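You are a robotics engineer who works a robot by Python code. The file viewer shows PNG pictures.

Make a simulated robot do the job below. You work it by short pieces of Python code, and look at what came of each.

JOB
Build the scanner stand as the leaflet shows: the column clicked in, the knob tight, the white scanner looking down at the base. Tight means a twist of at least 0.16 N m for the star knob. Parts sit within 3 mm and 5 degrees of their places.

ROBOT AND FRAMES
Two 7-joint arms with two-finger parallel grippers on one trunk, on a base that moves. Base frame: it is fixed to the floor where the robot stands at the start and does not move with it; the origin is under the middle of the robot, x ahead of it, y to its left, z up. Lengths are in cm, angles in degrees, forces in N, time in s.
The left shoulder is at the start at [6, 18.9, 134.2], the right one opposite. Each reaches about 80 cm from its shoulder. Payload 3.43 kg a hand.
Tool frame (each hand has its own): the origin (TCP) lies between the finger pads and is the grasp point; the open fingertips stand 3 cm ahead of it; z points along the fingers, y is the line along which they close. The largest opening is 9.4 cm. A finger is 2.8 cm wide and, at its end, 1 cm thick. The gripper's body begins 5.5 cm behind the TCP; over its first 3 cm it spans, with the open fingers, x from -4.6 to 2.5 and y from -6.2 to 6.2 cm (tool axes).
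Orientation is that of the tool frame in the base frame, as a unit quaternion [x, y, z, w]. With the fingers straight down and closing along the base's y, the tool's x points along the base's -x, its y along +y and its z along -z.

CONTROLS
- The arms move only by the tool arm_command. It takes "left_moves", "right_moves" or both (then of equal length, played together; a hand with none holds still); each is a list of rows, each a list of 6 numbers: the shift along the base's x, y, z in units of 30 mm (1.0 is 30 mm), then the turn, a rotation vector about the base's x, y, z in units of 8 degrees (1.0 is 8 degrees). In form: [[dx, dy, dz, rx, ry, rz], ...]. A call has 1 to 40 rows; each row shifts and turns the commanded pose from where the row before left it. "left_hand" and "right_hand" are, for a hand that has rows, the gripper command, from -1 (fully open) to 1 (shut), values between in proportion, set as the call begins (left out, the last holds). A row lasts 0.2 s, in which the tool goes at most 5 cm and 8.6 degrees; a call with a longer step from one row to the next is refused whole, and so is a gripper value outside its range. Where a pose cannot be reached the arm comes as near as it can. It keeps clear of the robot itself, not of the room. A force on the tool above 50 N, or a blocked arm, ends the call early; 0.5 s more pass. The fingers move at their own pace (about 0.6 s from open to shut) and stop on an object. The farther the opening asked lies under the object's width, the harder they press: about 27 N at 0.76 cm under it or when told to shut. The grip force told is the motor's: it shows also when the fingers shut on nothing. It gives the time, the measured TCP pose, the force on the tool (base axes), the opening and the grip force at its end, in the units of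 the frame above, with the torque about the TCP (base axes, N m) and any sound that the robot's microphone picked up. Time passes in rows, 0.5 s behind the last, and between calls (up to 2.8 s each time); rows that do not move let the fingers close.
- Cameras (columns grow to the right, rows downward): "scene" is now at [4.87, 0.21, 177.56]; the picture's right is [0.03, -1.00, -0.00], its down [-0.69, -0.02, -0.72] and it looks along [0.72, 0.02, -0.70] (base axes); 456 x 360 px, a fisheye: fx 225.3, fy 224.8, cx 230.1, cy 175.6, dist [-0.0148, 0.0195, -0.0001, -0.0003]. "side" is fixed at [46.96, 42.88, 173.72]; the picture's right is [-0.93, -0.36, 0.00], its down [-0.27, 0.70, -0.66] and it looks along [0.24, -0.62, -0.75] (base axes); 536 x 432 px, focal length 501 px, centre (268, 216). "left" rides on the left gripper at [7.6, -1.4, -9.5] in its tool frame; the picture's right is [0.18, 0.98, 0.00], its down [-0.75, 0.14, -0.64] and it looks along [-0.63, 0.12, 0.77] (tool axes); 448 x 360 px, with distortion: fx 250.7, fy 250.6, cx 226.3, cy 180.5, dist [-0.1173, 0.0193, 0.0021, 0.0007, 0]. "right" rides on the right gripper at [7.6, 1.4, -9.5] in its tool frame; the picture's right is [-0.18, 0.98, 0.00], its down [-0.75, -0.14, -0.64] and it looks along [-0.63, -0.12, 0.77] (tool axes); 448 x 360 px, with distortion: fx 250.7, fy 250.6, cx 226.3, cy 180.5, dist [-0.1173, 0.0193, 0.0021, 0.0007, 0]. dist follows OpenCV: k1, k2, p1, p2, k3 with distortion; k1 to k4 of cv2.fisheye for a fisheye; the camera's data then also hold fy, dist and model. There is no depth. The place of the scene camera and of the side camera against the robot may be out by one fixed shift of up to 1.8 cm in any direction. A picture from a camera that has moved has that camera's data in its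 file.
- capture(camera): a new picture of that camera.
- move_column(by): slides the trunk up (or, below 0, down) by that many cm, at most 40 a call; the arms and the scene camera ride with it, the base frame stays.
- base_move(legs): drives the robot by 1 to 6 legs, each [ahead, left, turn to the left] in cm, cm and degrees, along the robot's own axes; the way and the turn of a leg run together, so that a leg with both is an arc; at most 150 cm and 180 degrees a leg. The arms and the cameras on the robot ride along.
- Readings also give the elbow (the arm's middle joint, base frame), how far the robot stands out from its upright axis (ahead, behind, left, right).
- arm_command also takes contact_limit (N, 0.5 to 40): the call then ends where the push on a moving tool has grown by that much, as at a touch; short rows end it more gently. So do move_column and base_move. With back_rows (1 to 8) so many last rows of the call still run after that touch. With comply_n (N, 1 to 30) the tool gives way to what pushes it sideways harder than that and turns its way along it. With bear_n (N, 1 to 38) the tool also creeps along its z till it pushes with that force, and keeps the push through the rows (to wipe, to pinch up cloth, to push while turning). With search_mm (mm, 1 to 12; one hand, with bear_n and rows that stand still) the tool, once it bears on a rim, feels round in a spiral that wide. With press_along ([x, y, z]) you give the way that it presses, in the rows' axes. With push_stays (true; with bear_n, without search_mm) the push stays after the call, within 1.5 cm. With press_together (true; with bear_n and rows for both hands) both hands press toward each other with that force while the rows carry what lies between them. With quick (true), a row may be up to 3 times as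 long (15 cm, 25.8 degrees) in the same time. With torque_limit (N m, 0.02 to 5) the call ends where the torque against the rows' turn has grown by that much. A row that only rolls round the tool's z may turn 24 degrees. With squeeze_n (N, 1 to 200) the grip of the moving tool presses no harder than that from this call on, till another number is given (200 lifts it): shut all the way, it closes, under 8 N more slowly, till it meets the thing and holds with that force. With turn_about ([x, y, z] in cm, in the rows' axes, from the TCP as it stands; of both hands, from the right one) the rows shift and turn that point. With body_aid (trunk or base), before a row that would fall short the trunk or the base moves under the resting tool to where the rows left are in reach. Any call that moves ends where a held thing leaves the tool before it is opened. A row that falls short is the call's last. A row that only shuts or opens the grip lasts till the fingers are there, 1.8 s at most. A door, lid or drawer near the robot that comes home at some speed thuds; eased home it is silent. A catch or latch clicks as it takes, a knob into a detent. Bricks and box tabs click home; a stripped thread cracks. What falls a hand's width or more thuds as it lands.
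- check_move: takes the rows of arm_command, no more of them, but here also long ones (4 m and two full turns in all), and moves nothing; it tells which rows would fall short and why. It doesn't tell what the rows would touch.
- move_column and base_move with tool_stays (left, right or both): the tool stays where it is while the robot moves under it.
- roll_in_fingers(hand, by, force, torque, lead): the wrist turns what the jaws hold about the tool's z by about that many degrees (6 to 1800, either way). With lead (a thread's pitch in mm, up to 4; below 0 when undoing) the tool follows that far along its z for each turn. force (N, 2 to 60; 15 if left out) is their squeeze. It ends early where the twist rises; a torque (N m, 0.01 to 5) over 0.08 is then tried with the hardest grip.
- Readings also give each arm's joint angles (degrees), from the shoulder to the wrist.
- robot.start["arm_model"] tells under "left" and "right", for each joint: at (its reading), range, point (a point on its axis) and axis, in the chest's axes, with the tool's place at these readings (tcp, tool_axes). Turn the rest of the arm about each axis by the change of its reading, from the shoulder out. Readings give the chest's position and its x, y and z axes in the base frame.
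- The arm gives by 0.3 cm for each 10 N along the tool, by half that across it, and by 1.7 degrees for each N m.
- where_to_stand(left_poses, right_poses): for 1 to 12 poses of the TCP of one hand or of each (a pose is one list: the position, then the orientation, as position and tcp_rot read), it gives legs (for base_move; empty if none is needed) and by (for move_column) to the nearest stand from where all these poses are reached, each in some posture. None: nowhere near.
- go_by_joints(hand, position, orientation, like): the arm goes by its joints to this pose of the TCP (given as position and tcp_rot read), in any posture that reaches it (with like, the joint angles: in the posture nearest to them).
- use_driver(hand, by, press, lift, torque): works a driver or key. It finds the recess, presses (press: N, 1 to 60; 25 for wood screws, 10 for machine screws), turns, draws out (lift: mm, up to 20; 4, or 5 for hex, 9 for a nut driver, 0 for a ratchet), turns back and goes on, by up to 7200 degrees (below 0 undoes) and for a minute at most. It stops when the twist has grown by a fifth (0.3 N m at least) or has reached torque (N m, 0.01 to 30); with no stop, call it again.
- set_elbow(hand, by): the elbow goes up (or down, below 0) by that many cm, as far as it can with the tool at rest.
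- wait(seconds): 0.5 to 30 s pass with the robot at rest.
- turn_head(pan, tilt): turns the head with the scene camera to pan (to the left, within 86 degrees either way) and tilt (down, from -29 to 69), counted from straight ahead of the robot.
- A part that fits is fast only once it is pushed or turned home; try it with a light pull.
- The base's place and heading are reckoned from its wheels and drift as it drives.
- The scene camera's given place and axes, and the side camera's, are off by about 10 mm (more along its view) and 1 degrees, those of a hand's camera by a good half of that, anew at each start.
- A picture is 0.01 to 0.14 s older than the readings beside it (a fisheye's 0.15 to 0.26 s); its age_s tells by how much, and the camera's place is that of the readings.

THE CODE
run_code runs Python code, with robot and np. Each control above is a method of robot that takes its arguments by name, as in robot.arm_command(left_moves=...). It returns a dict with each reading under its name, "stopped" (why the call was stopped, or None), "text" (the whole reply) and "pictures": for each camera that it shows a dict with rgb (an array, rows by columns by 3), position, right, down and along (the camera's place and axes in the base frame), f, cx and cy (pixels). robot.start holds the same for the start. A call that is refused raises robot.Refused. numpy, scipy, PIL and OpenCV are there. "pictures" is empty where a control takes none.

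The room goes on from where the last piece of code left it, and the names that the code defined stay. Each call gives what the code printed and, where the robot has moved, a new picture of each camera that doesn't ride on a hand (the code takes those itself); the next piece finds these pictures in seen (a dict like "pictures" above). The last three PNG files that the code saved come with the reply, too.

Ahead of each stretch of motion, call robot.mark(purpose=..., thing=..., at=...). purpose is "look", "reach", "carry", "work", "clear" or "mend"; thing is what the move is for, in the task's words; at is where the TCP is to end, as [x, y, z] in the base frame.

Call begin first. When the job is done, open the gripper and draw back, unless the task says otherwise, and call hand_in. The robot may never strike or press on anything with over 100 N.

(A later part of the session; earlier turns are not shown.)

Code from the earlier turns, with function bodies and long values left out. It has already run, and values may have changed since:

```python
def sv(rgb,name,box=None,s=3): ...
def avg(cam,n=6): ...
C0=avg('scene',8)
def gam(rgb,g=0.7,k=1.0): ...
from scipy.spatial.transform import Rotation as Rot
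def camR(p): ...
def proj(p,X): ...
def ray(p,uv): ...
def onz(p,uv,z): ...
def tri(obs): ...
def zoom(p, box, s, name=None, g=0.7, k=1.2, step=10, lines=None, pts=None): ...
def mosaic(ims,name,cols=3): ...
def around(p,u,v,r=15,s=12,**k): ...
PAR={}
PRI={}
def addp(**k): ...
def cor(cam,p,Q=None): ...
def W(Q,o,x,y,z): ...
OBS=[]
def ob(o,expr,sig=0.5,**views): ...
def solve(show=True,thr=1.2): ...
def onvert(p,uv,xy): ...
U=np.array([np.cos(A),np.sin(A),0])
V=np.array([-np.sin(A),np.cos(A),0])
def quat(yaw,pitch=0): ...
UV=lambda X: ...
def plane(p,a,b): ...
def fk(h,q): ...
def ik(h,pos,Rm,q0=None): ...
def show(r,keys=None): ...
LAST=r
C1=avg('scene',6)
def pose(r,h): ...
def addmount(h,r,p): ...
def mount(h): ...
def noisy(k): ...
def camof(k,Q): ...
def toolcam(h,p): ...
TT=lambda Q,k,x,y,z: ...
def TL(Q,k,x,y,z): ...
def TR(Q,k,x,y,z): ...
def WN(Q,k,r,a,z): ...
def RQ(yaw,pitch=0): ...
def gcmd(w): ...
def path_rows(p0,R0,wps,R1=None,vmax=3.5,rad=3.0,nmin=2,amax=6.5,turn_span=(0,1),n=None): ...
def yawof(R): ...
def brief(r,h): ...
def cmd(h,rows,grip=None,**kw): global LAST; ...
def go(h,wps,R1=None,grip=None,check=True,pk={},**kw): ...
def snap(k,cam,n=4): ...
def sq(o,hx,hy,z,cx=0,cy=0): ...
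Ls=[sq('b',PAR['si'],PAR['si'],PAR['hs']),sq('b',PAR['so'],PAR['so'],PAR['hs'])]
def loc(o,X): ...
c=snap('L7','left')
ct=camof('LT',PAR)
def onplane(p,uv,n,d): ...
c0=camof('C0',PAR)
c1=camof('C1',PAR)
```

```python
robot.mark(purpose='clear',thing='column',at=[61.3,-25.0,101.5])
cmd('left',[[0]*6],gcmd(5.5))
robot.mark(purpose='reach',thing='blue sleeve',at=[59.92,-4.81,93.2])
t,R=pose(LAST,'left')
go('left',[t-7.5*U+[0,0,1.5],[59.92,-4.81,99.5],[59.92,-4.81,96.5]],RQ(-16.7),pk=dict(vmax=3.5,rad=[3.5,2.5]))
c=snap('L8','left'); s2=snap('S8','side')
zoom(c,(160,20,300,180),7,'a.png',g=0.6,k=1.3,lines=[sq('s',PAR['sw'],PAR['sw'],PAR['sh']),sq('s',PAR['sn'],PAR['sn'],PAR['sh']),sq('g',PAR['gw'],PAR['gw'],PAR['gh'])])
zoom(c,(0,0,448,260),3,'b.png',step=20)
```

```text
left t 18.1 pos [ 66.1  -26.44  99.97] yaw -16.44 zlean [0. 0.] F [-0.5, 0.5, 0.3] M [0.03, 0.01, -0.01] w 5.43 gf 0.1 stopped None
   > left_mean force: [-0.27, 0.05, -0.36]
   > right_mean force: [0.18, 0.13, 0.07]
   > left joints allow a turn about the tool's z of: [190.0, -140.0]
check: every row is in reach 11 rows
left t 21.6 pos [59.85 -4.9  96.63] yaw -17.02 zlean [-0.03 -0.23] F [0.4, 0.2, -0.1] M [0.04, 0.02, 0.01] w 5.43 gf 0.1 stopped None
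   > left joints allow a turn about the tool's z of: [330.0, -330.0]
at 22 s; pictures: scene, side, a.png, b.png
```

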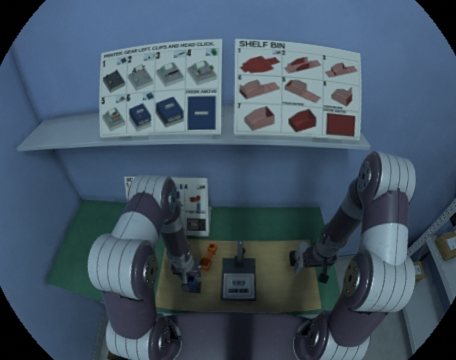

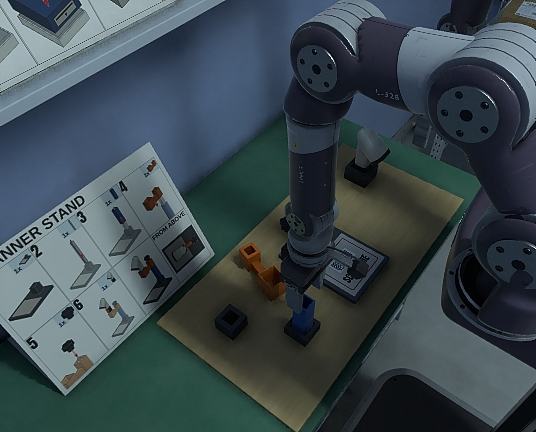

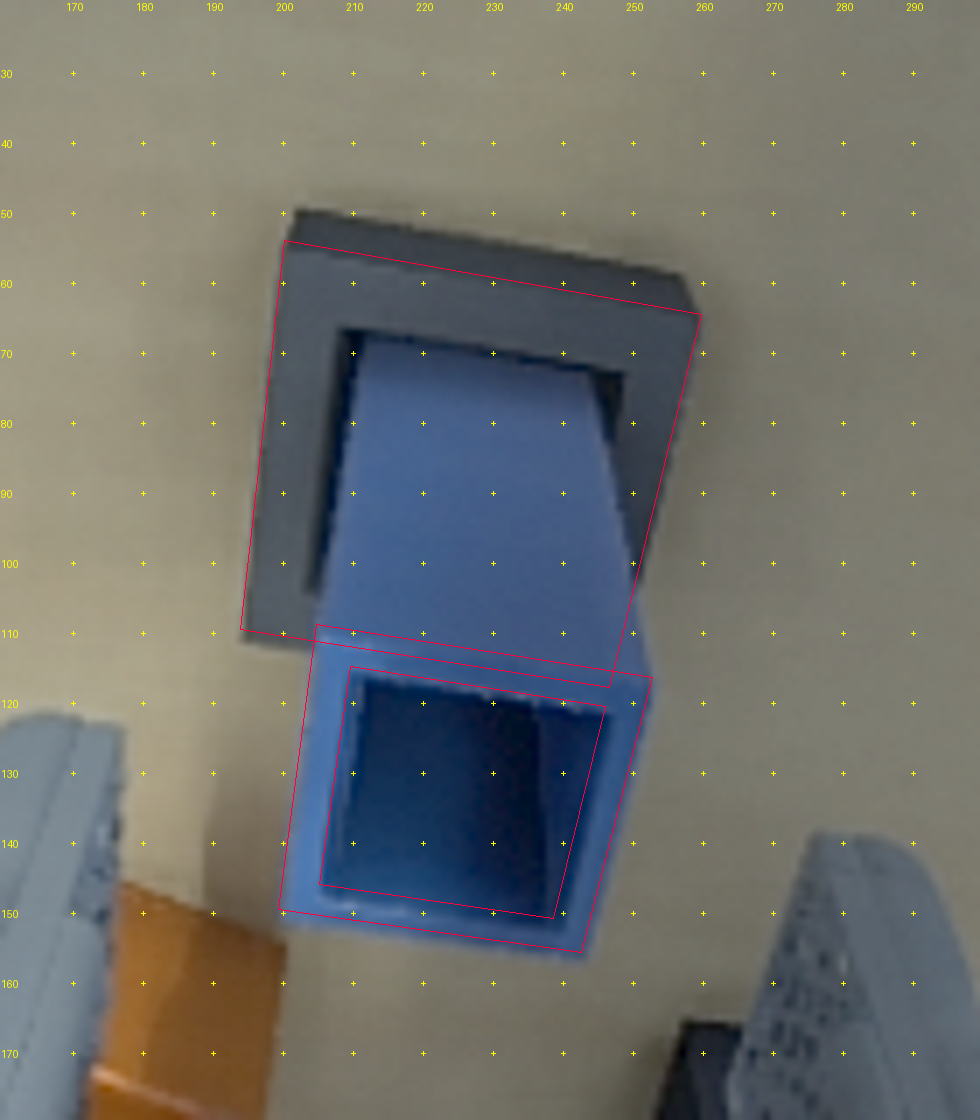

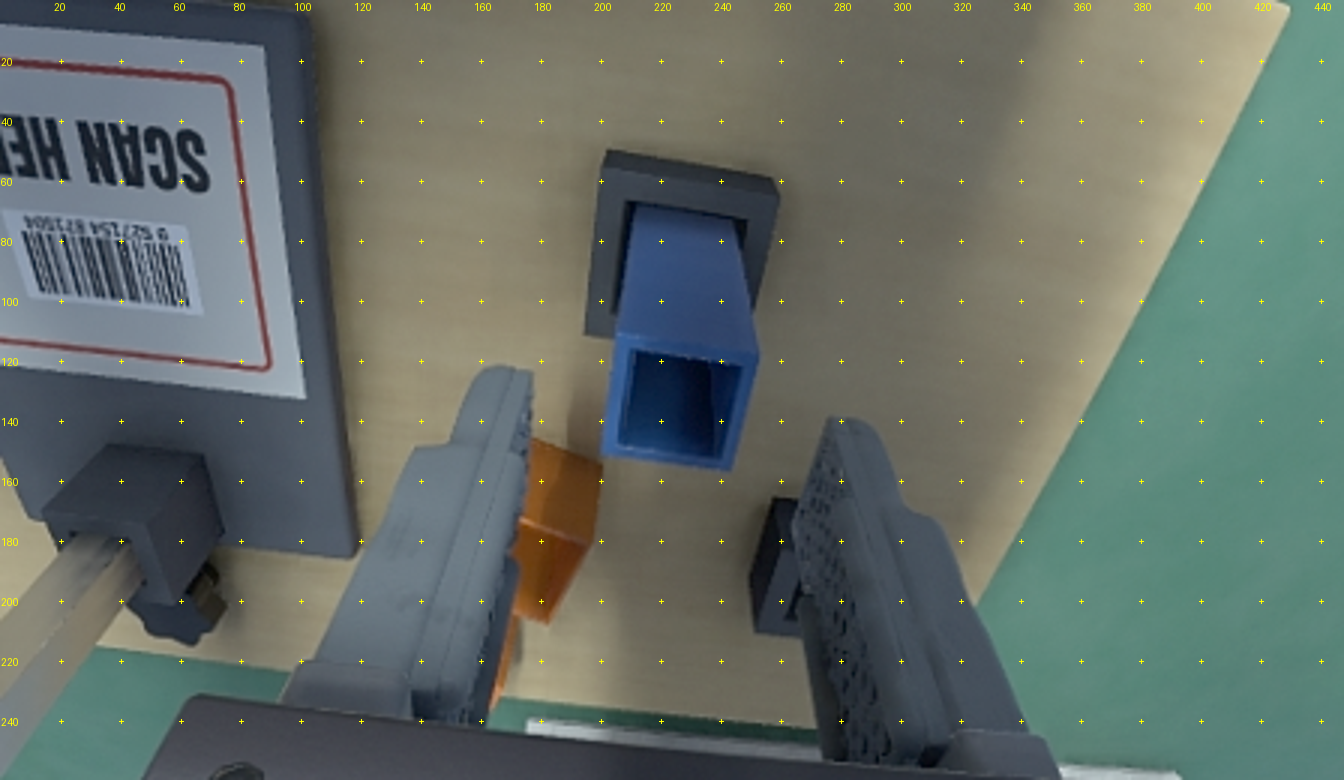

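```python
ob('s','-sw,-sw,sh',L8=(204.8,109.7)); ob('s','-sw,sw,sh',L8=(252.9,116.8)); ob('s','sw,sw,sh',L8=(243.3,156.8)); ob('s','sw,-sw,sh',L8=(199.4,151.5))
ob('g','-gw,-gw,0',L8=(201.7,49.2)); ob('g','-gw,gw,0',L8=(257,58.8)); ob('g','gw,-gw,gh',L8=(193.8,111)); ob('g','-gw,gw,gh',L8=(259.7,65))
ob('b','l0,lw,tb',0.4,L8=(101.3,132.5)); ob('b','l1,lw,tb',0.4,L8=(87.3,14.6))
solve(False); print([round(PAR[k],2) for k in ['sx','sy','sa','sh','z0','bx','by']])
go('left',[[PAR['sx'],PAR['sy'],PAR['z0']+PAR['sh']+1.35]],RQ(-16.7),pk=dict(vmax=1.5))
cmd('left',[[0]*6]*2,1.0)
c=snap('L9','left'); GS=LAST
zoom(c,(160,40,300,210),6,'a.png',g=0.6,k=1.3,lines=[sq('s',PAR['sw'],PAR['sw'],PAR['sh']),sq('s',PAR['sn'],PAR['sn'],PAR['sh']),sq('g',PAR['gw'],PAR['gw'],PAR['gh'])])
assert 2.5<LAST['left_grip_width']<3.3
robot.mark(purpose='carry',thing='blue sleeve',at=[66.03,-26.46,99.0])
t,R=pose(LAST,'left'); off=t-np.array([PAR['sx'],PAR['sy'],PAR['z0']]); off=U*(off@U)+[0,0,off[2]]; print(off)
T=np.array([66.04,-26.46,104.6])+off
go('left',[[t[0],t[1],103.0],T+6*V-3*U+[0,0,1.6],T+[0,0,1.6],T],RQ(-16.55),pk=dict(vmax=3.4,rad=[6,3,1.5]))
c=snap('L10','left'); s2=snap('S10','side'); r2=snap('R10','right')
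Ls=[sq('b',1,1,21.8),sq('b',PAR['so'],PAR['so'],PAR['hs'])]
zoom(c,(160,0,300,210),6,'b.png',g=0.6,k=1.3,lines=Ls)
zoom(s2,(285,95,345,255),8,'c.png',g=0.6,k=1.3,lines=Ls)
```

```text
res L0 b p1,pw,tb [-1.4  0.9]
  res L1 k -kw,-kw,kh [-1.  -1.4]
  res LT  -tx,-ty,tz [-0.1  2.4]
  res L2  nr,60,nh [0.6 1.8]
rms 0.6050537383972232
[np.float64(59.88), np.float64(-4.75), np.float64(-16.67), np.float64(10.93), np.float64(80.96), np.float64(65.95), np.float64(-26.43)]
check: every row is in reach 4 rows
left t 22.7 pos [59.79 -4.64 93.25] yaw -16.33 zlean [-0.06  0.36] F [0.2, -0.3, -0.5] M [0.0, -0.01, -0.01] w 5.43 gf 0.1 stopped None
   > left joints allow a turn about the tool's z of: [330.0, -330.0]
left t 23.5 pos [59.79 -4.72 93.39] yaw -16.33 zlean [-0.18  0.37] F [-0.8, -0.3, 3.7] M [0.07, 0.02, -0.01] w 2.93 gf 27.5 stopped None
   > left_mean force: [0.1, 0.16, 1.19]
   > right_mean force: [0.14, -0.33, -0.19]
   > left joints allow a turn about the tool's z of: [330.0, -330.0]
[-0.09   0.027 12.43 ]
check: every row is in reach 14 rows
left t 27.2 pos [ 65.98 -26.43 117.01] yaw -16.91 zlean [ 0.08 -0.24] F [0.7, 0.5, -1.2] M [0.01, -0.01, 0.02] w 2.92 gf 26.7 stopped None
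   > left joints allow a turn about the tool's z of: [200.0, -140.0]
at 27 s; pictures: scene, side, a.png, b.png, c.png
```

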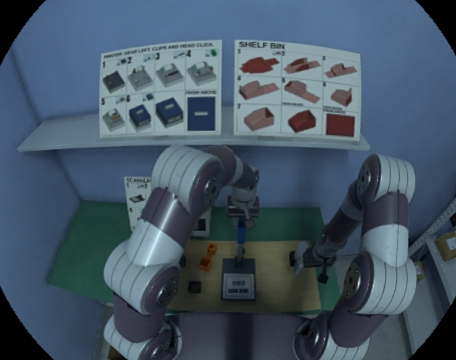

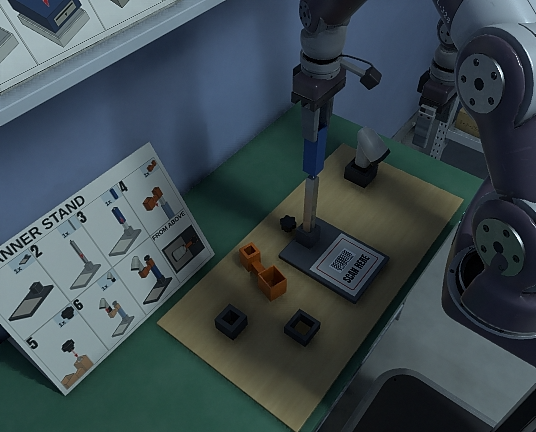

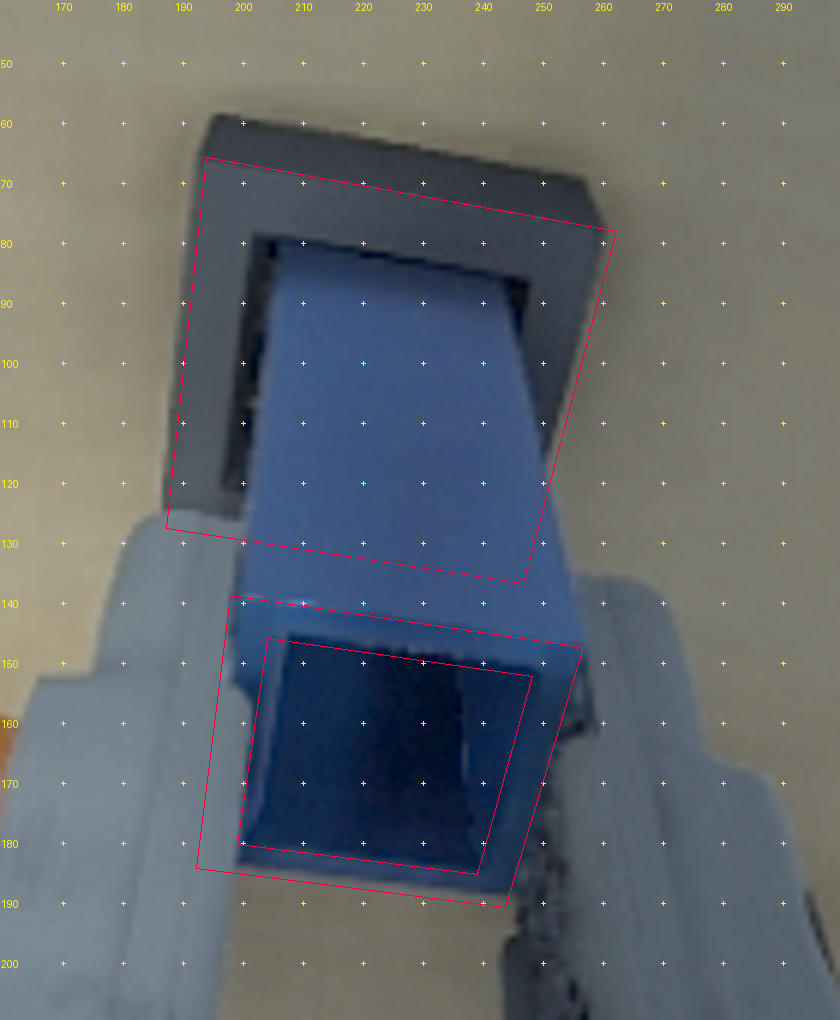

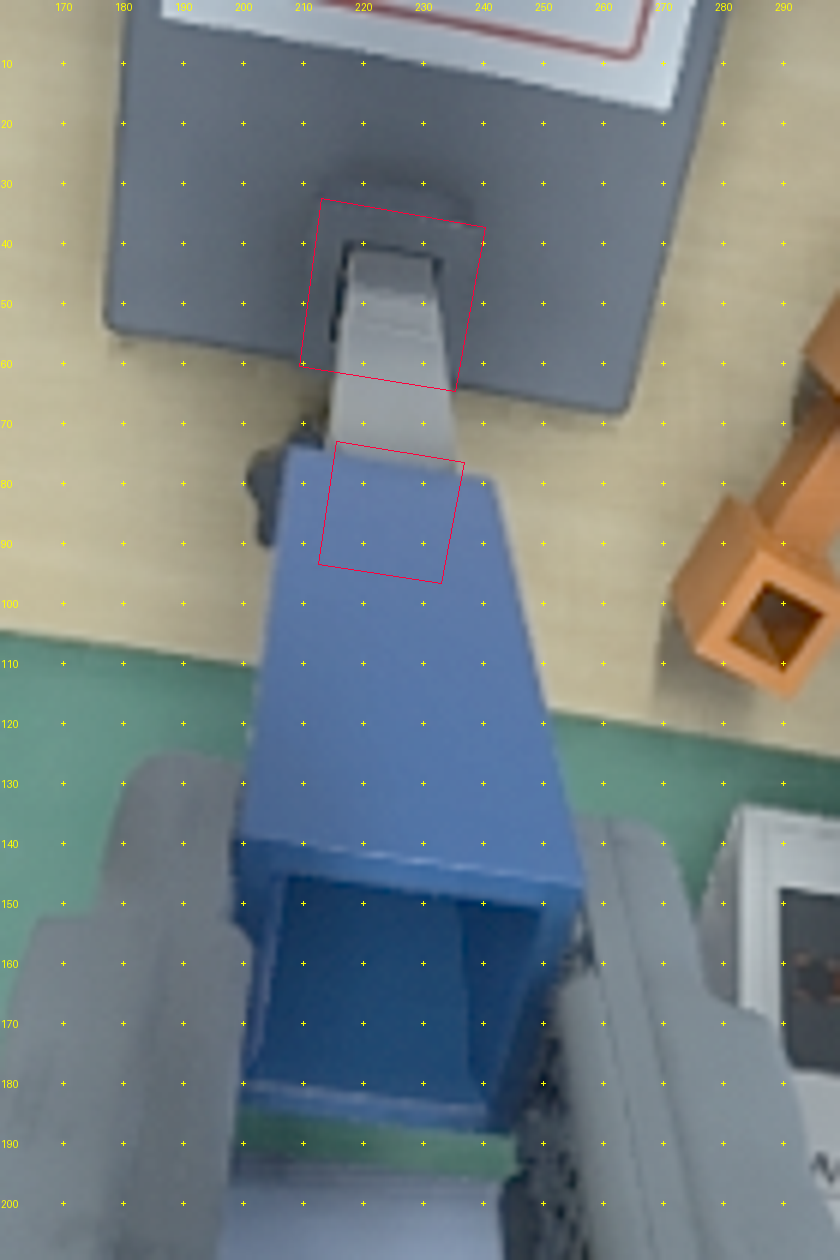

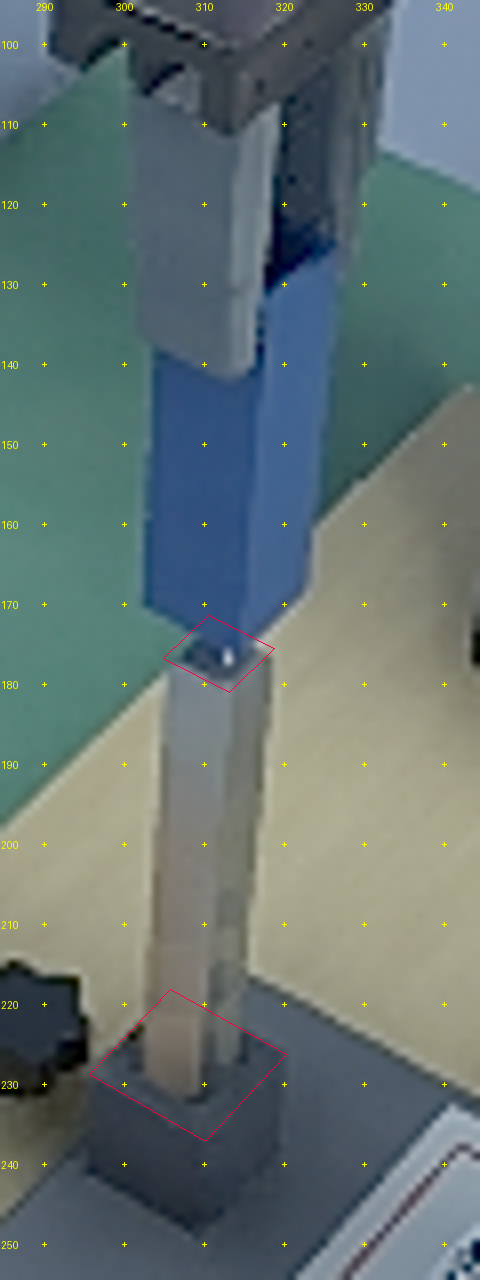

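```python
for n in list(PRI):
    if n[0] in 'LR' and '_r' in n: PRI[n]=(0.,0.18)
    if n[0] in 'LR' and '_t' in n: PRI[n]=(0.,0.05)
def noisy(k):
    for i in range(3): addp(**{f'{k}_t{i}':(0.,0.05),f'{k}_r{i}':(0.,0.18)})
def prune():
    used={o[0] for o in OBS}
    for n in list(PAR):
        if n[0] in 'LR' and '_' in n and n.split('_')[0] not in used: del PAR[n]; del PRI[n]
ob('b','l0,lw,tb',0.3,L10=(271.1,17.8)); ob('b','l0,-lw,tb',0.3,L10=(186.2,2.2)); ob('b','-si,-si,hs',L10=(216.5,39.5)); ob('b','-si,si,hs',L10=(233.1,42.3))
ob('b','p0,pw,tb',0.8,L10=(264.2,68.7)); ob('b','p0,-pw,tb',0.8,L10=(176.7,54.7))
ob('o','oi,oi,oh',L10=(289.5,111.4)); ob('o','-oi,oi,oh',L10=(296.7,102.7)); ob('o','-oi,-oi,oh',L10=(287.6,96)); ob('o','oi,-oi,oh',L10=(280.7,105.5))
ob('g','-gw,-gw,0',L9=(194.8,58.2)); ob('g','-gw,gw,0',L9=(257,69.2)); ob('g','-gw,gw,gh',L9=(260.3,76.7))
prune(); solve(False)
c=camof('L10',PAR); s2=camof('S10',PAR)
X,e=tri([(c,(241.7,79)),(s2,(314.8,177))]); print(loc('b',X),e)
for z in (X[2],104.6,104.9):
    print(z,[loc('b',onz(c,uv,z))[:2] for uv in [(207.3,73.6),(241.7,79)]],[loc('b',onz(s2,uv,z))[:2] for uv in [(302.2,170),(323,168.3)]])
print('col edges',[loc('b',onplane(c,uv,U,W(PAR,'b',-1,0,0)@U)) for uv in [(213.7,73),(235.7,77)]])
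print([round(PAR[k],2) for k in ['z0','bx','by']],[round(PAR[f'L10_{a}{i}'],2) for a in 'tr' for i in range(3)])
```

```text
res L0 b p1,pw,tb [-1.4  0.9]
  res L1 k -kw,-kw,kh [-1.1 -1.3]
  res LT  -tx,-ty,tz [-0.2  2.4]
  res L2  nr,60,nh [0.6 1.8]
  res L10 o -oi,oi,oh [ 0.3 -1.2]
rms 0.6087311543995338
[-1.441  1.349 23.531] [[-0.0, -0.7], [-0.3, -0.2]]
104.41976802711035 [array([-1.354, -1.638]), array([-1.378,  1.365])] [array([1.609, 1.216]), array([-1.401, -1.691])]
104.6 [array([-1.409, -1.635]), array([-1.432,  1.343])] [array([1.504, 1.377]), array([-1.498, -1.522])]
104.9 [array([-1.499, -1.631]), array([-1.523,  1.307])] [array([1.329, 1.646]), array([-1.66 , -1.241])]
col edges [array([-1.002, -1.09 , 21.875]), array([-0.998,  0.968, 21.972])]
[np.float64(80.89), np.float64(65.97), np.float64(-26.45)] [np.float64(0.0), np.float64(0.01), np.float64(0.01), np.float64(0.08), np.float64(-0.01), np.float64(0.1)]
at 27 s; pictures: none, as the robot has not moved
```

```python
def rel(h,d,rv=(0,0,0),grip=None,pk={},**kw):
    d=np.atleast_2d(np.array(d,float))
    rows=path_rows([0,0,0],Rot.identity(),list(d),Rot.from_rotvec(rv,degrees=True),**pk)
    return cmd(h,rows,grip,**kw)
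dd=-0.03*U+0.04*V
rel('left',[dd+[0,0,-1],dd+[0,0,-18.3]],rv=0.1*U+[0,0,0.15],pk=dict(vmax=1.0,rad=0.3),contact_limit=6)
c=snap('L11','left'); s2=snap('S11','side')
zoom(c,(150,20,310,260),5,'b.png',g=0.6,k=1.3)
zoom(s2,(285,150,345,255),8,'c.png',g=0.6,k=1.3,lines=[sq('b',1.5,1.5,PAR['hs'])])
```

```text
left t 35.2 pos [ 65.94 -26.48  99.38] yaw -16.80 zlean [-0.02 -0.11] F [-0.9, -0.5, -0.3] M [0.08, 0.05, 0.02] w 2.92 gf 27.2 stopped stopped in row 21 (left hand): the force on the tool changed by as much as was asked; the commanded pose now lies on the row's line, as far along as the tool got
   > left joints allow a turn about the tool's z of: [190.0, -140.0]
   > stopped in row 21 (left hand): the force on the tool changed by as much as was asked; the commanded pose now lies on the row's line, as far along as the tool got
at 35 s; pictures: scene, side, b.png, c.png
```

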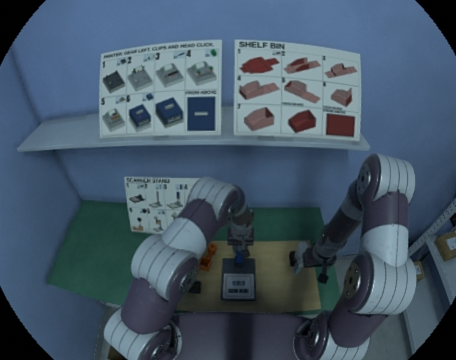

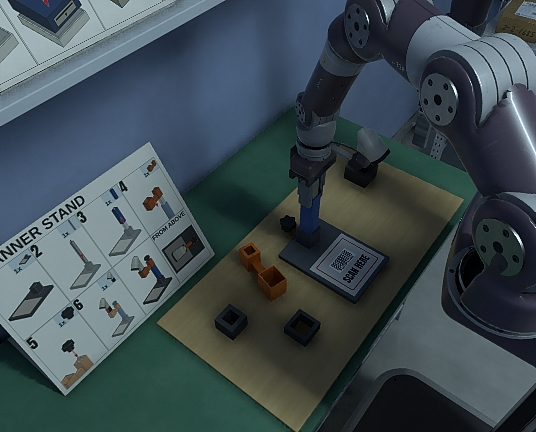

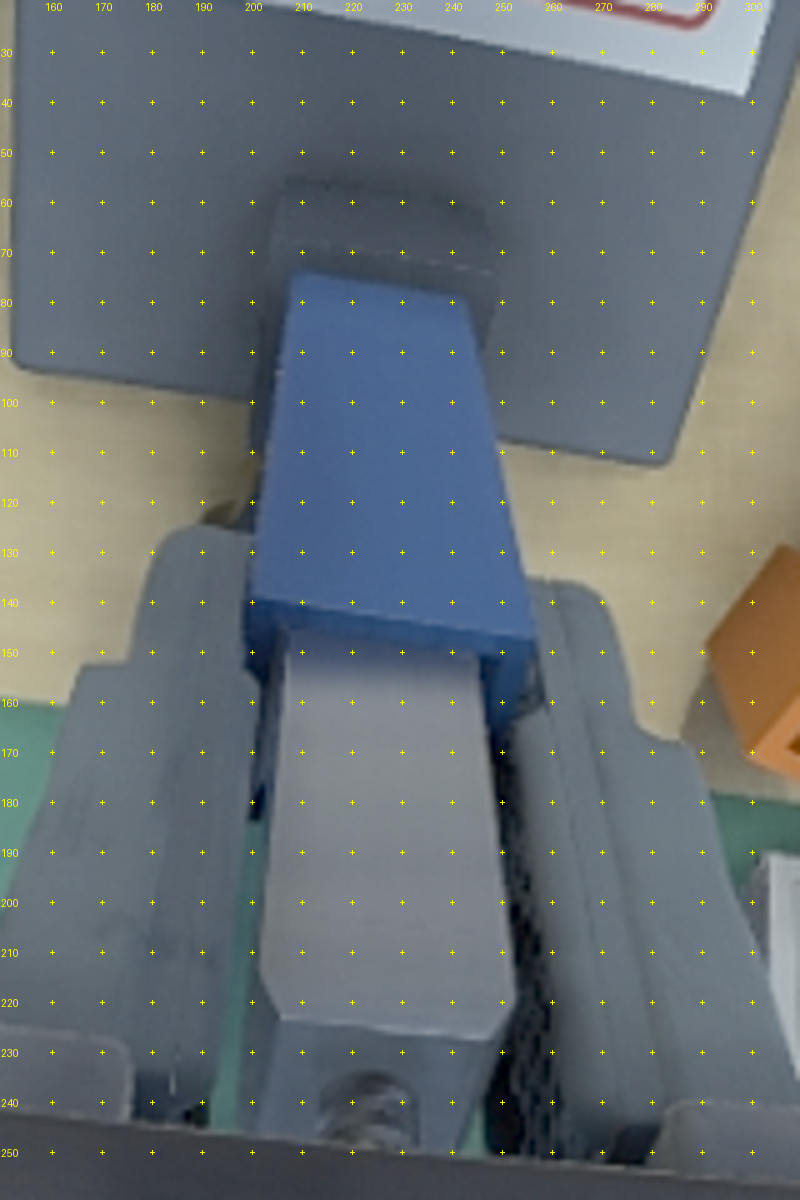

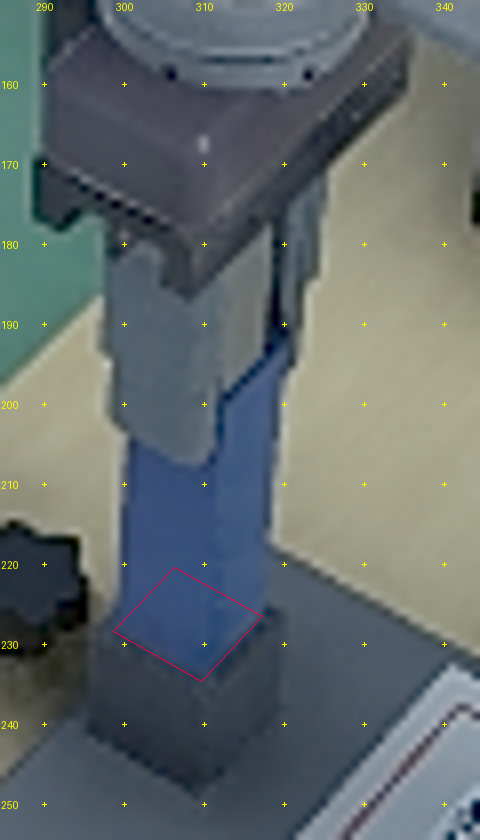

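```python
t,R=pose(LAST,'left')
robot.mark(purpose='clear',thing='blue sleeve',at=(t+5*U+[0,0,2]).round(1).tolist())
cmd('left',[[0]*6],gcmd(6.0))
H=np.array([PAR['ox'],PAR['oy'],PAR['z0']+PAR['oh']]); print(H,PAR['oa'])
robot.mark(purpose='reach',thing='orange arm',at=(H+[0,0,0.6]).round(1).tolist())
t,R=pose(LAST,'left')
rel('left',[7*U+[0,0,2.5],H+[0,0,13]-t,H+[0,0,4.8]-t],rv=[0,0,PAR['oa']+16.75],pk=dict(vmax=3.2,rad=[3,5],turn_span=(0.2,0.85)))
c=snap('L12','left'); s2=snap('S12','side')
def armlines(): return [sq('o',PAR['ow'],PAR['ow'],PAR['oh']),sq('o',PAR['oi'],PAR['oi'],PAR['oh']),sq('o',PAR['cl'],PAR['cw'],PAR['ch'],-PAR['cd'])]
zoom(c,(160,0,300,180),7,'a.png',g=0.6,k=1.3,lines=armlines())
zoom(c,(0,0,448,260),3,'b.png',step=20)
```

```text
left t 35.7 pos [ 65.94 -26.47  99.38] yaw -16.80 zlean [0.02 0.11] F [0.9, -0.6, 0.4] M [0.01, -0.02, -0.01] w 6.01 gf 0.0 stopped None
   > left_mean force: [-0.07, -0.39, 0.0]
   > right_mean force: [-0.05, -0.2, -0.17]
   > left joints allow a turn about the tool's z of: [190.0, -140.0]
[ 76.186 -16.525  85.811] -33.384038084921876
left t 38.5 pos [ 76.28 -16.46  90.7 ] yaw -33.24 zlean [-0.29 -0.15] F [0.0, 1.1, -0.4] M [0.02, 0.04, -0.02] w 6.01 gf 0.1 stopped None
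   > left joints allow a turn about the tool's z of: [160.0, -180.0]
at 39 s; pictures: scene, side, a.png, b.png
```

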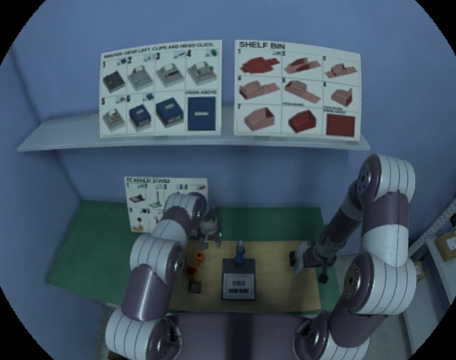

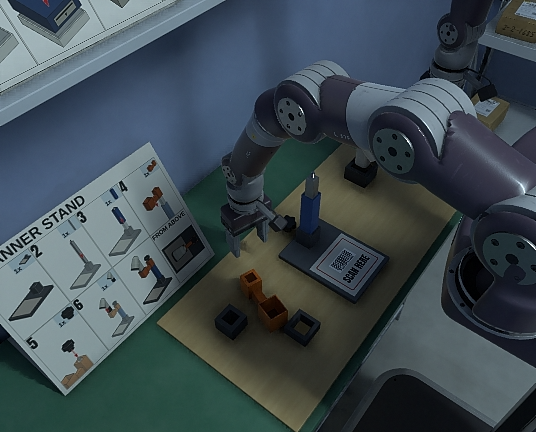

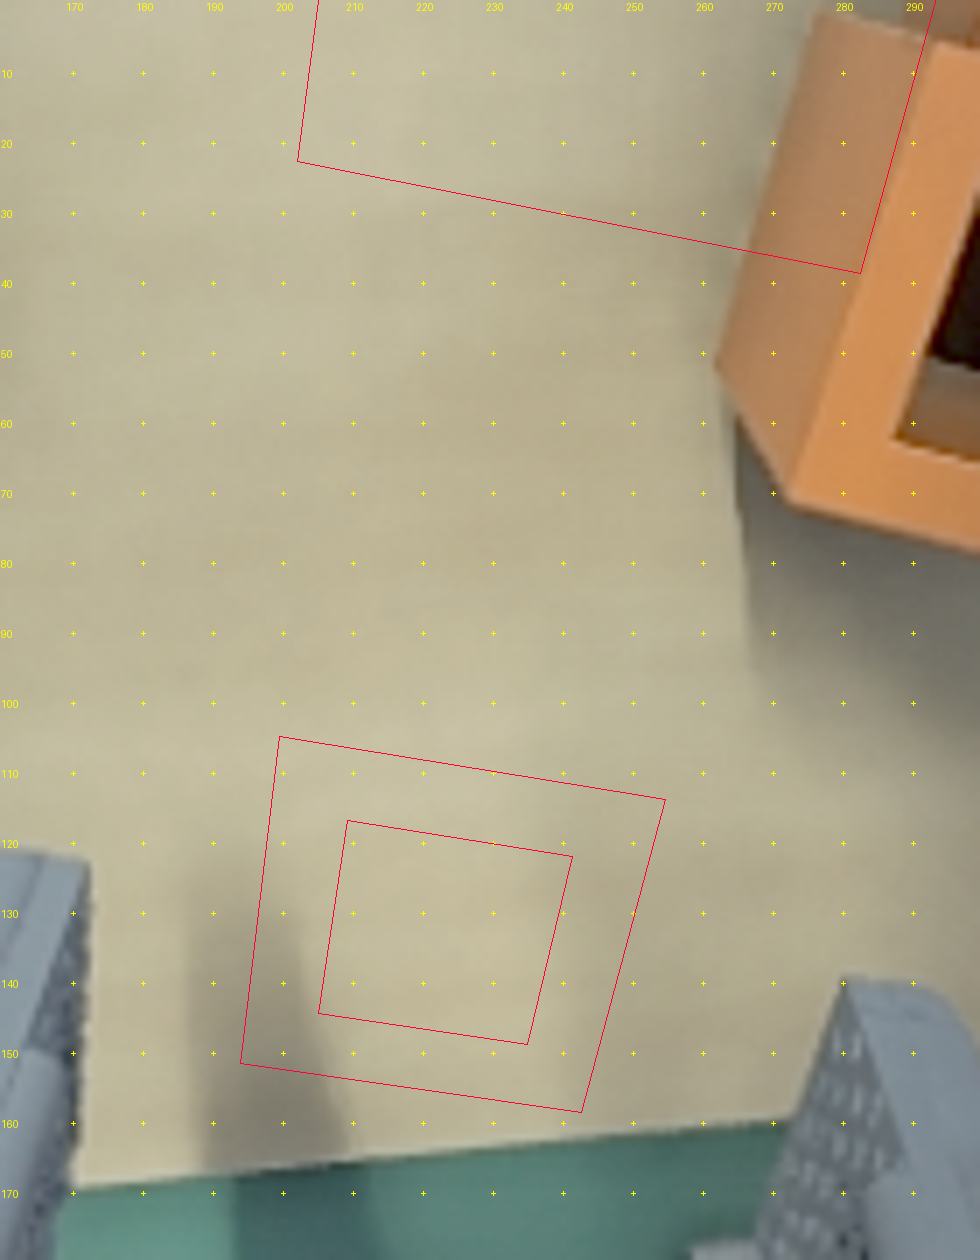

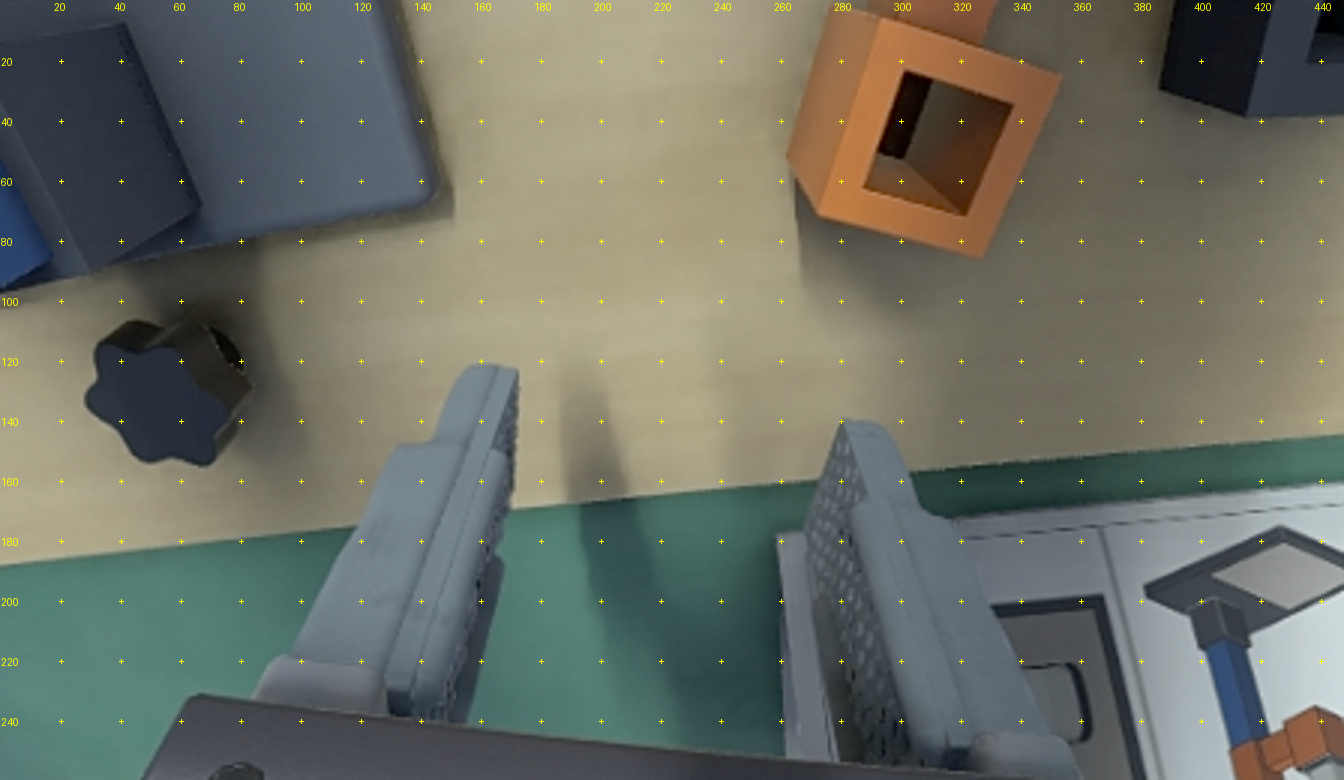

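```python
c=snap('L12','left'); s2=snap('S12','side'); c2=snap('C12','scene')
zoom(c,(250,0,448,100),7,'a.png',g=0.6,k=1.3,lines=[sq('h',PAR['hw'],PAR['hw'],PAR['hh'])])
zoom(s2,(205,160,335,350),7,'b.png',g=0.6,k=1.3,lines=[sq('h',PAR['hw'],PAR['hw'],PAR['hh']),sq('g',PAR['gw'],PAR['gw'],PAR['gh'])])
zoom(c,(0,0,160,170),7,'c.png',g=0.6,k=1.3,lines=[sq('b',PAR['so'],PAR['so'],PAR['tb'])],pts=[WN(PAR,0,PAR['nr'],a,PAR['nh']) for a in range(0,360,60)])
```

```text
at 39 s; pictures: a.png, b.png, c.png
```

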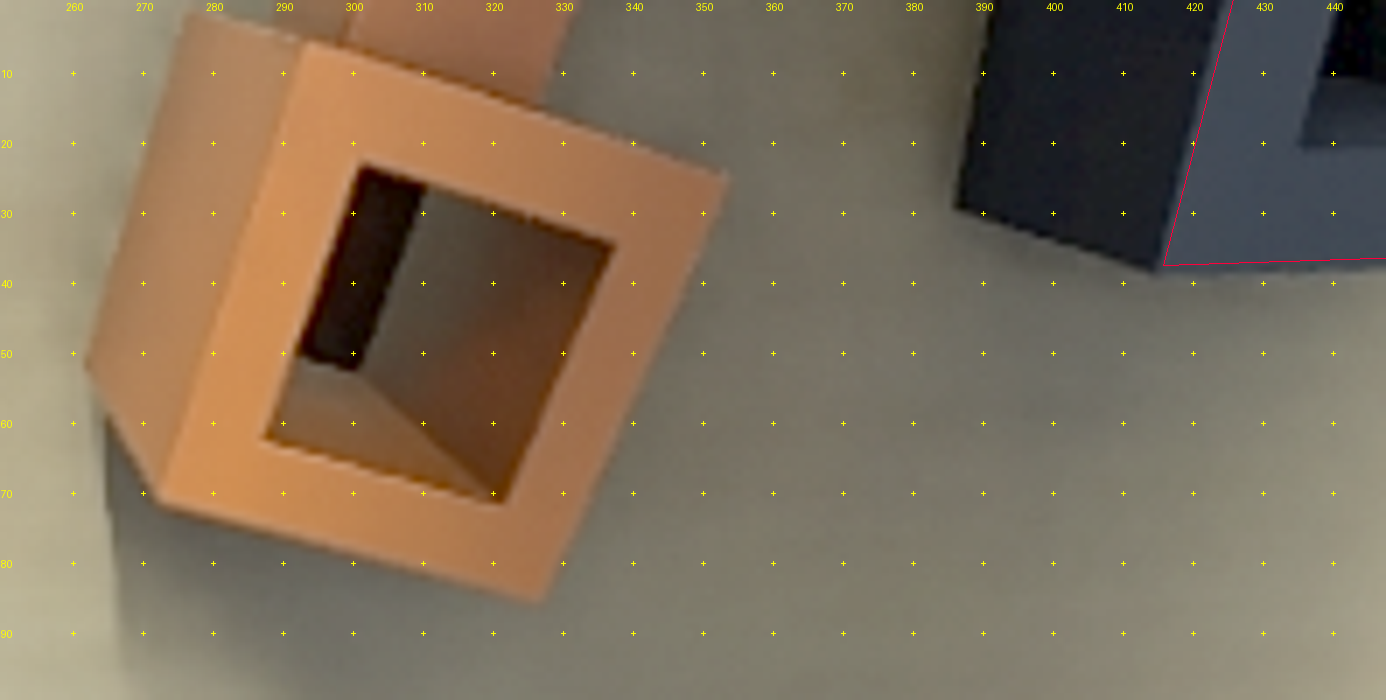

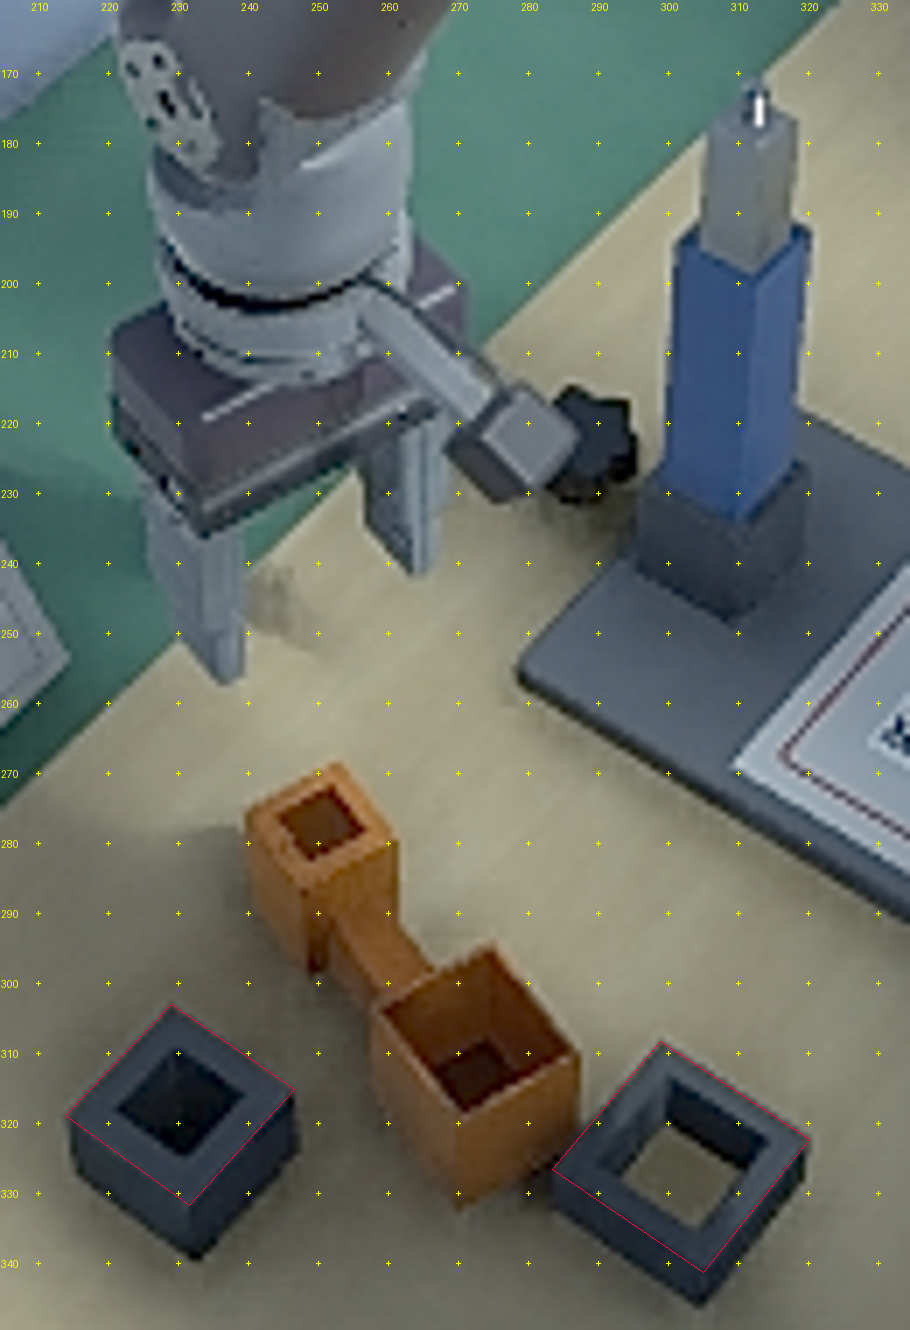

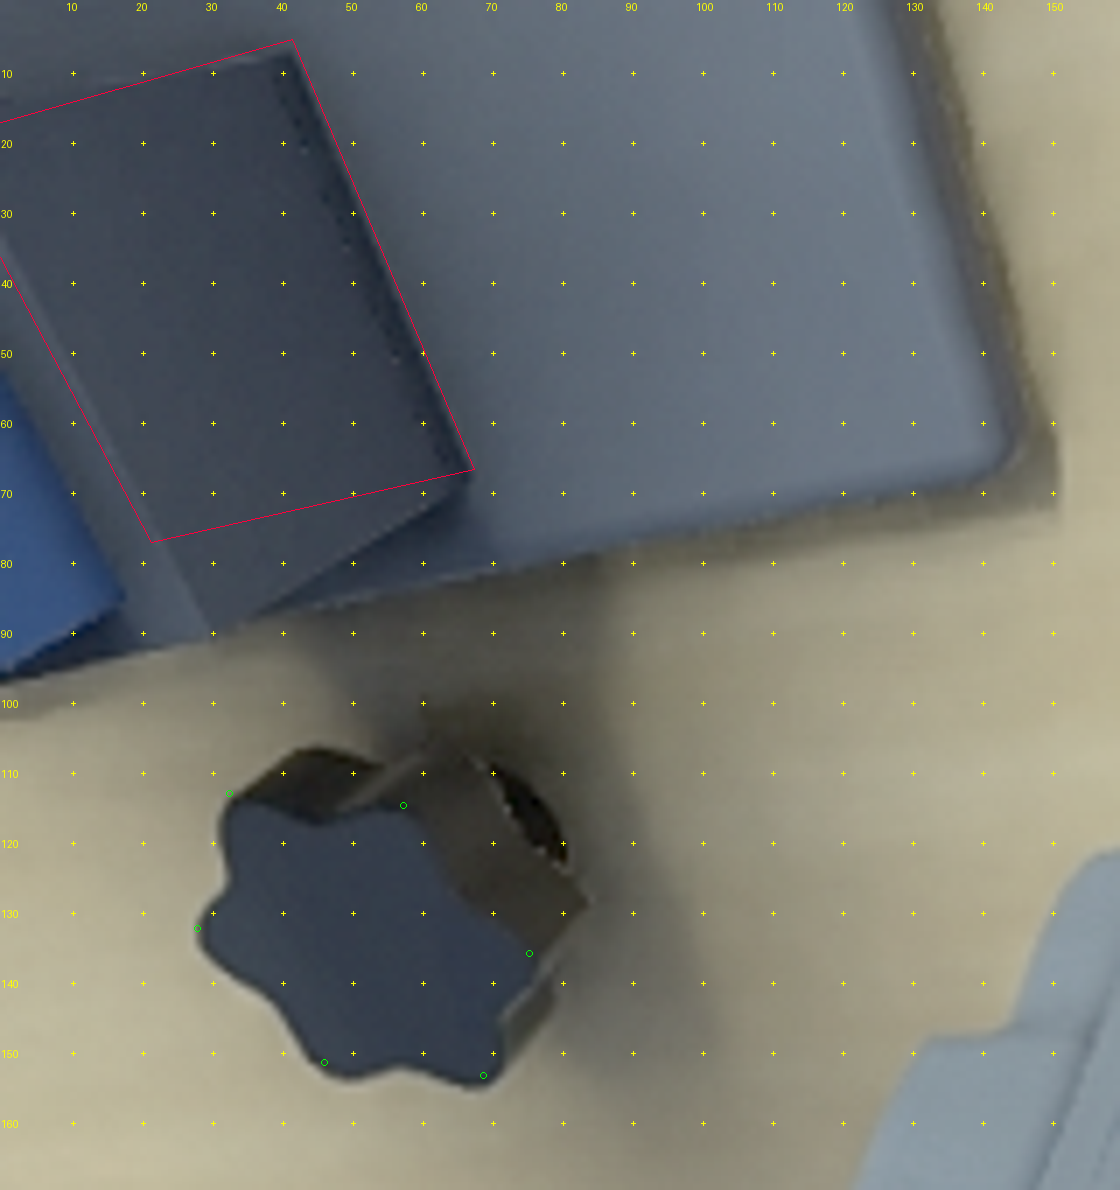

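```python
addp(wx=73.,wy=-10.,wa=-35.,ob=1.2,ex=66.,ey=-26.45,ea=(-16.6,0.3),ez=21.8)
ob_=ob
ob('w','ow,ow,oh',L12=(326.8,85.6),S12=(239.3,275.6)); ob('w','-ow,ow,oh',L12=(353.7,24.6),S12=(248,286.3)); ob('w','-ow,-ow,oh',L12=(292.8,5.3),S12=(261.2,279)); ob('w','ow,-ow,oh',L12=(272,71.2),S12=(252.7,268.2))
ob('w','oi,oi,oh',L12=(321.4,71.7),S12=(244,276.4)); ob('w','-oi,oi,oh',L12=(337.6,34.4),S12=(249,282.7)); ob('w','-oi,-oi,oh',L12=(301,22.7),S12=(256.6,278)); ob('w','oi,-oi,oh',L12=(286.9,62.3),S12=(251.7,271.7))
ob('w','ow,-ow,0',L12=(261.3,51.7)); ob('w','-ow,-ow,0',L12=(276.2,1)); ob('w','ob,ob,0',L12=(300.7,52.6)); ob('w','-ow,ow,0',S12=(248.6,299.2))
ob('w','-cd+cl,cw,ch',S12=(257.7,303.3)); ob('w','-cd-cl,cw,ch',S12=(270.2,319.8)); ob('w','-cd-cl,-cw,ch',S12=(287.8,310)); ob('w','-cd+cl,-cw,ch',S12=(274.7,293.8)); ob('w','-cd-cl,cw,0',S12=(270,332.5))
ob('h','hw,-hw,hh',L12=(414.8,38.8)); ob('h','hw,-hw,0',L12=(385.6,29.3))
ob('b','so,so,hs',L12=(29.5,90.8)); ob('b','so,so,tb',L12=(67,67.8)); ob('b','-so,so,tb',L12=(41.2,6.8))
for a,uv in [(0,(68.8,155)),(60,(75.5,137.5)),(120,(57.3,115.5)),(180,(32.7,113.8)),(240,(27.7,133.3)),(300,(46.5,153))]: ob(WN,f'nr,{a},nh',0.8,L12=uv)
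ob('e','0,0,ez+ks-kz',S12=(312.3,171.6))
ob('e','-kt,-kt,ez',0.8,L11=(205.3,223.3),L7=(207.8,210.5)); ob('e','-kt,kt,ez',0.8,L11=(248.3,227.3),L7=(247.2,214.5)); ob('e','kt,kt,ez',0.8,L7=(239.7,238.3))
ob('b','l0,lw,tb',0.3,L11=(298.5,38.8),L7=(298,37.8)); ob('b','l0,-lw,tb',0.3,L7=(164.4,12.2)); ob('b','p0,pw,tb',0.8,L11=(283.3,113),L7=(282.6,110.7)); ob('b','p0,-pw,tb',0.8,L11=(151.7,93),L7=(153,89.7))
prune(); solve()
```

```text
res L0 b p1,pw,tb [-1.3  1. ]
  res L1 k -kw,-kw,kh [-1.1 -1.3]
  res LT  -tx,-ty,tz [-0.1  2.4]
  res L2  nr,60,nh [0.9 1.9]
  res L10 o -oi,oi,oh [ 0.4 -1.2]
rms 0.5954892137730653
side_t0=-0.22±0.23; side_r0=0.08±0.10; side_t1=1.84±0.20; side_r1=-0.63±0.13; side_t2=-0.52±0.19; side_r2=0.26±0.13; scene_t0=-1.01±0.69; scene_r0=0.03±0.34; scene_t1=0.10±0.65; scene_r1=-0.01±0.34; scene_t2=-0.33±0.40; scene_r2=0.21±0.28; left_t0=0.18±0.03; left_r0=-0.07±0.10; left_t1=-0.23±0.06; left_r1=-0.08±0.09; left_t2=-0.11±0.15; left_r2=0.81±0.07; right_t0=-0.55±0.03; right_r0=-0.16±0.14; right_t1=0.44±0.06; right_r1=0.03±0.12; right_t2=-0.62±0.16; right_r2=-0.43±0.09; z0=80.87±0.15; bx=65.96±0.08; by=-26.47±0.03; ba=-16.62±0.10; tb=1.51±0.05; hs=5.89±0.05; so=1.99±0.01; si=1.15±0.01; l0=-5.02±0.02; l1=-16.65±0.04; lw=6.58±0.01; p0=2.84±0.04; p1=-17.47±0.06; pw=7.39±0.03; mx=61.12±0.10; my=-24.97±0.06; ma=-16.70±0.10; mw=36.00±0.07; md=17.99±0.05; hx=73.70±0.09; hy=-0.58±0.05; ha=-16.56±0.27; hw=2.33±0.01; hh=3.43±0.05; gx=59.92±0.09; gy=-4.76±0.04; ga=-16.74±0.27; gw=2.65±0.01; gh=2.27±0.07; sx=59.89±0.08; sy=-4.77±0.04; sa=-16.68±0.35; sw=1.51±0.01; sh=10.97±0.06; sn=1.15±0.02; ox=76.20±0.09; oy=-16.55±0.04; oa=-33.43±0.16; ow=1.69±0.01; oi=1.03±0.01; oh=4.93±0.05; cd=8.49±0.04; cw=2.11±0.02; cl=2.32±0.02; ch=4.93±0.07; fx=60.15±0.11; fy=-52.96±0.08; fa=-16.79±0.64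; fw=2.99±0.04; fl=3.18±0.05; fh=3.85±0.11; odx=0.32±0.09; ody=-0.16±0.11; oda=-0.11±0.15; qx=2.46±0.09; qz=-6.42±0.12; q1=3.84±0.07; q2=2.11±0.04; tx=1.34±0.02; ty=4.74±0.05; tz=2.97±0.07; kx=73.66±0.09; ky=-0.55±0.04; ka=-15.96±0.72; kw=0.98±0.02; kh=19.57±0.07; ks=21.14±0.07; nx=71.76±0.09; ny=-29.29±0.09; na=-0.40±0.62; nh=2.73±0.11; nr=2.02±0.02; kt=0.79±0.01; kz=19.88±0.06; wx=73.20±0.09; wy=-9.99±0.04; wa=-35.77±0.22; ob=1.07±0.03; ex=65.93±0.11; ey=-26.46±0.03; ea=-16.54±0.29; ez=21.87±0.10
at 39 s; pictures: none, as the robot has not moved
```

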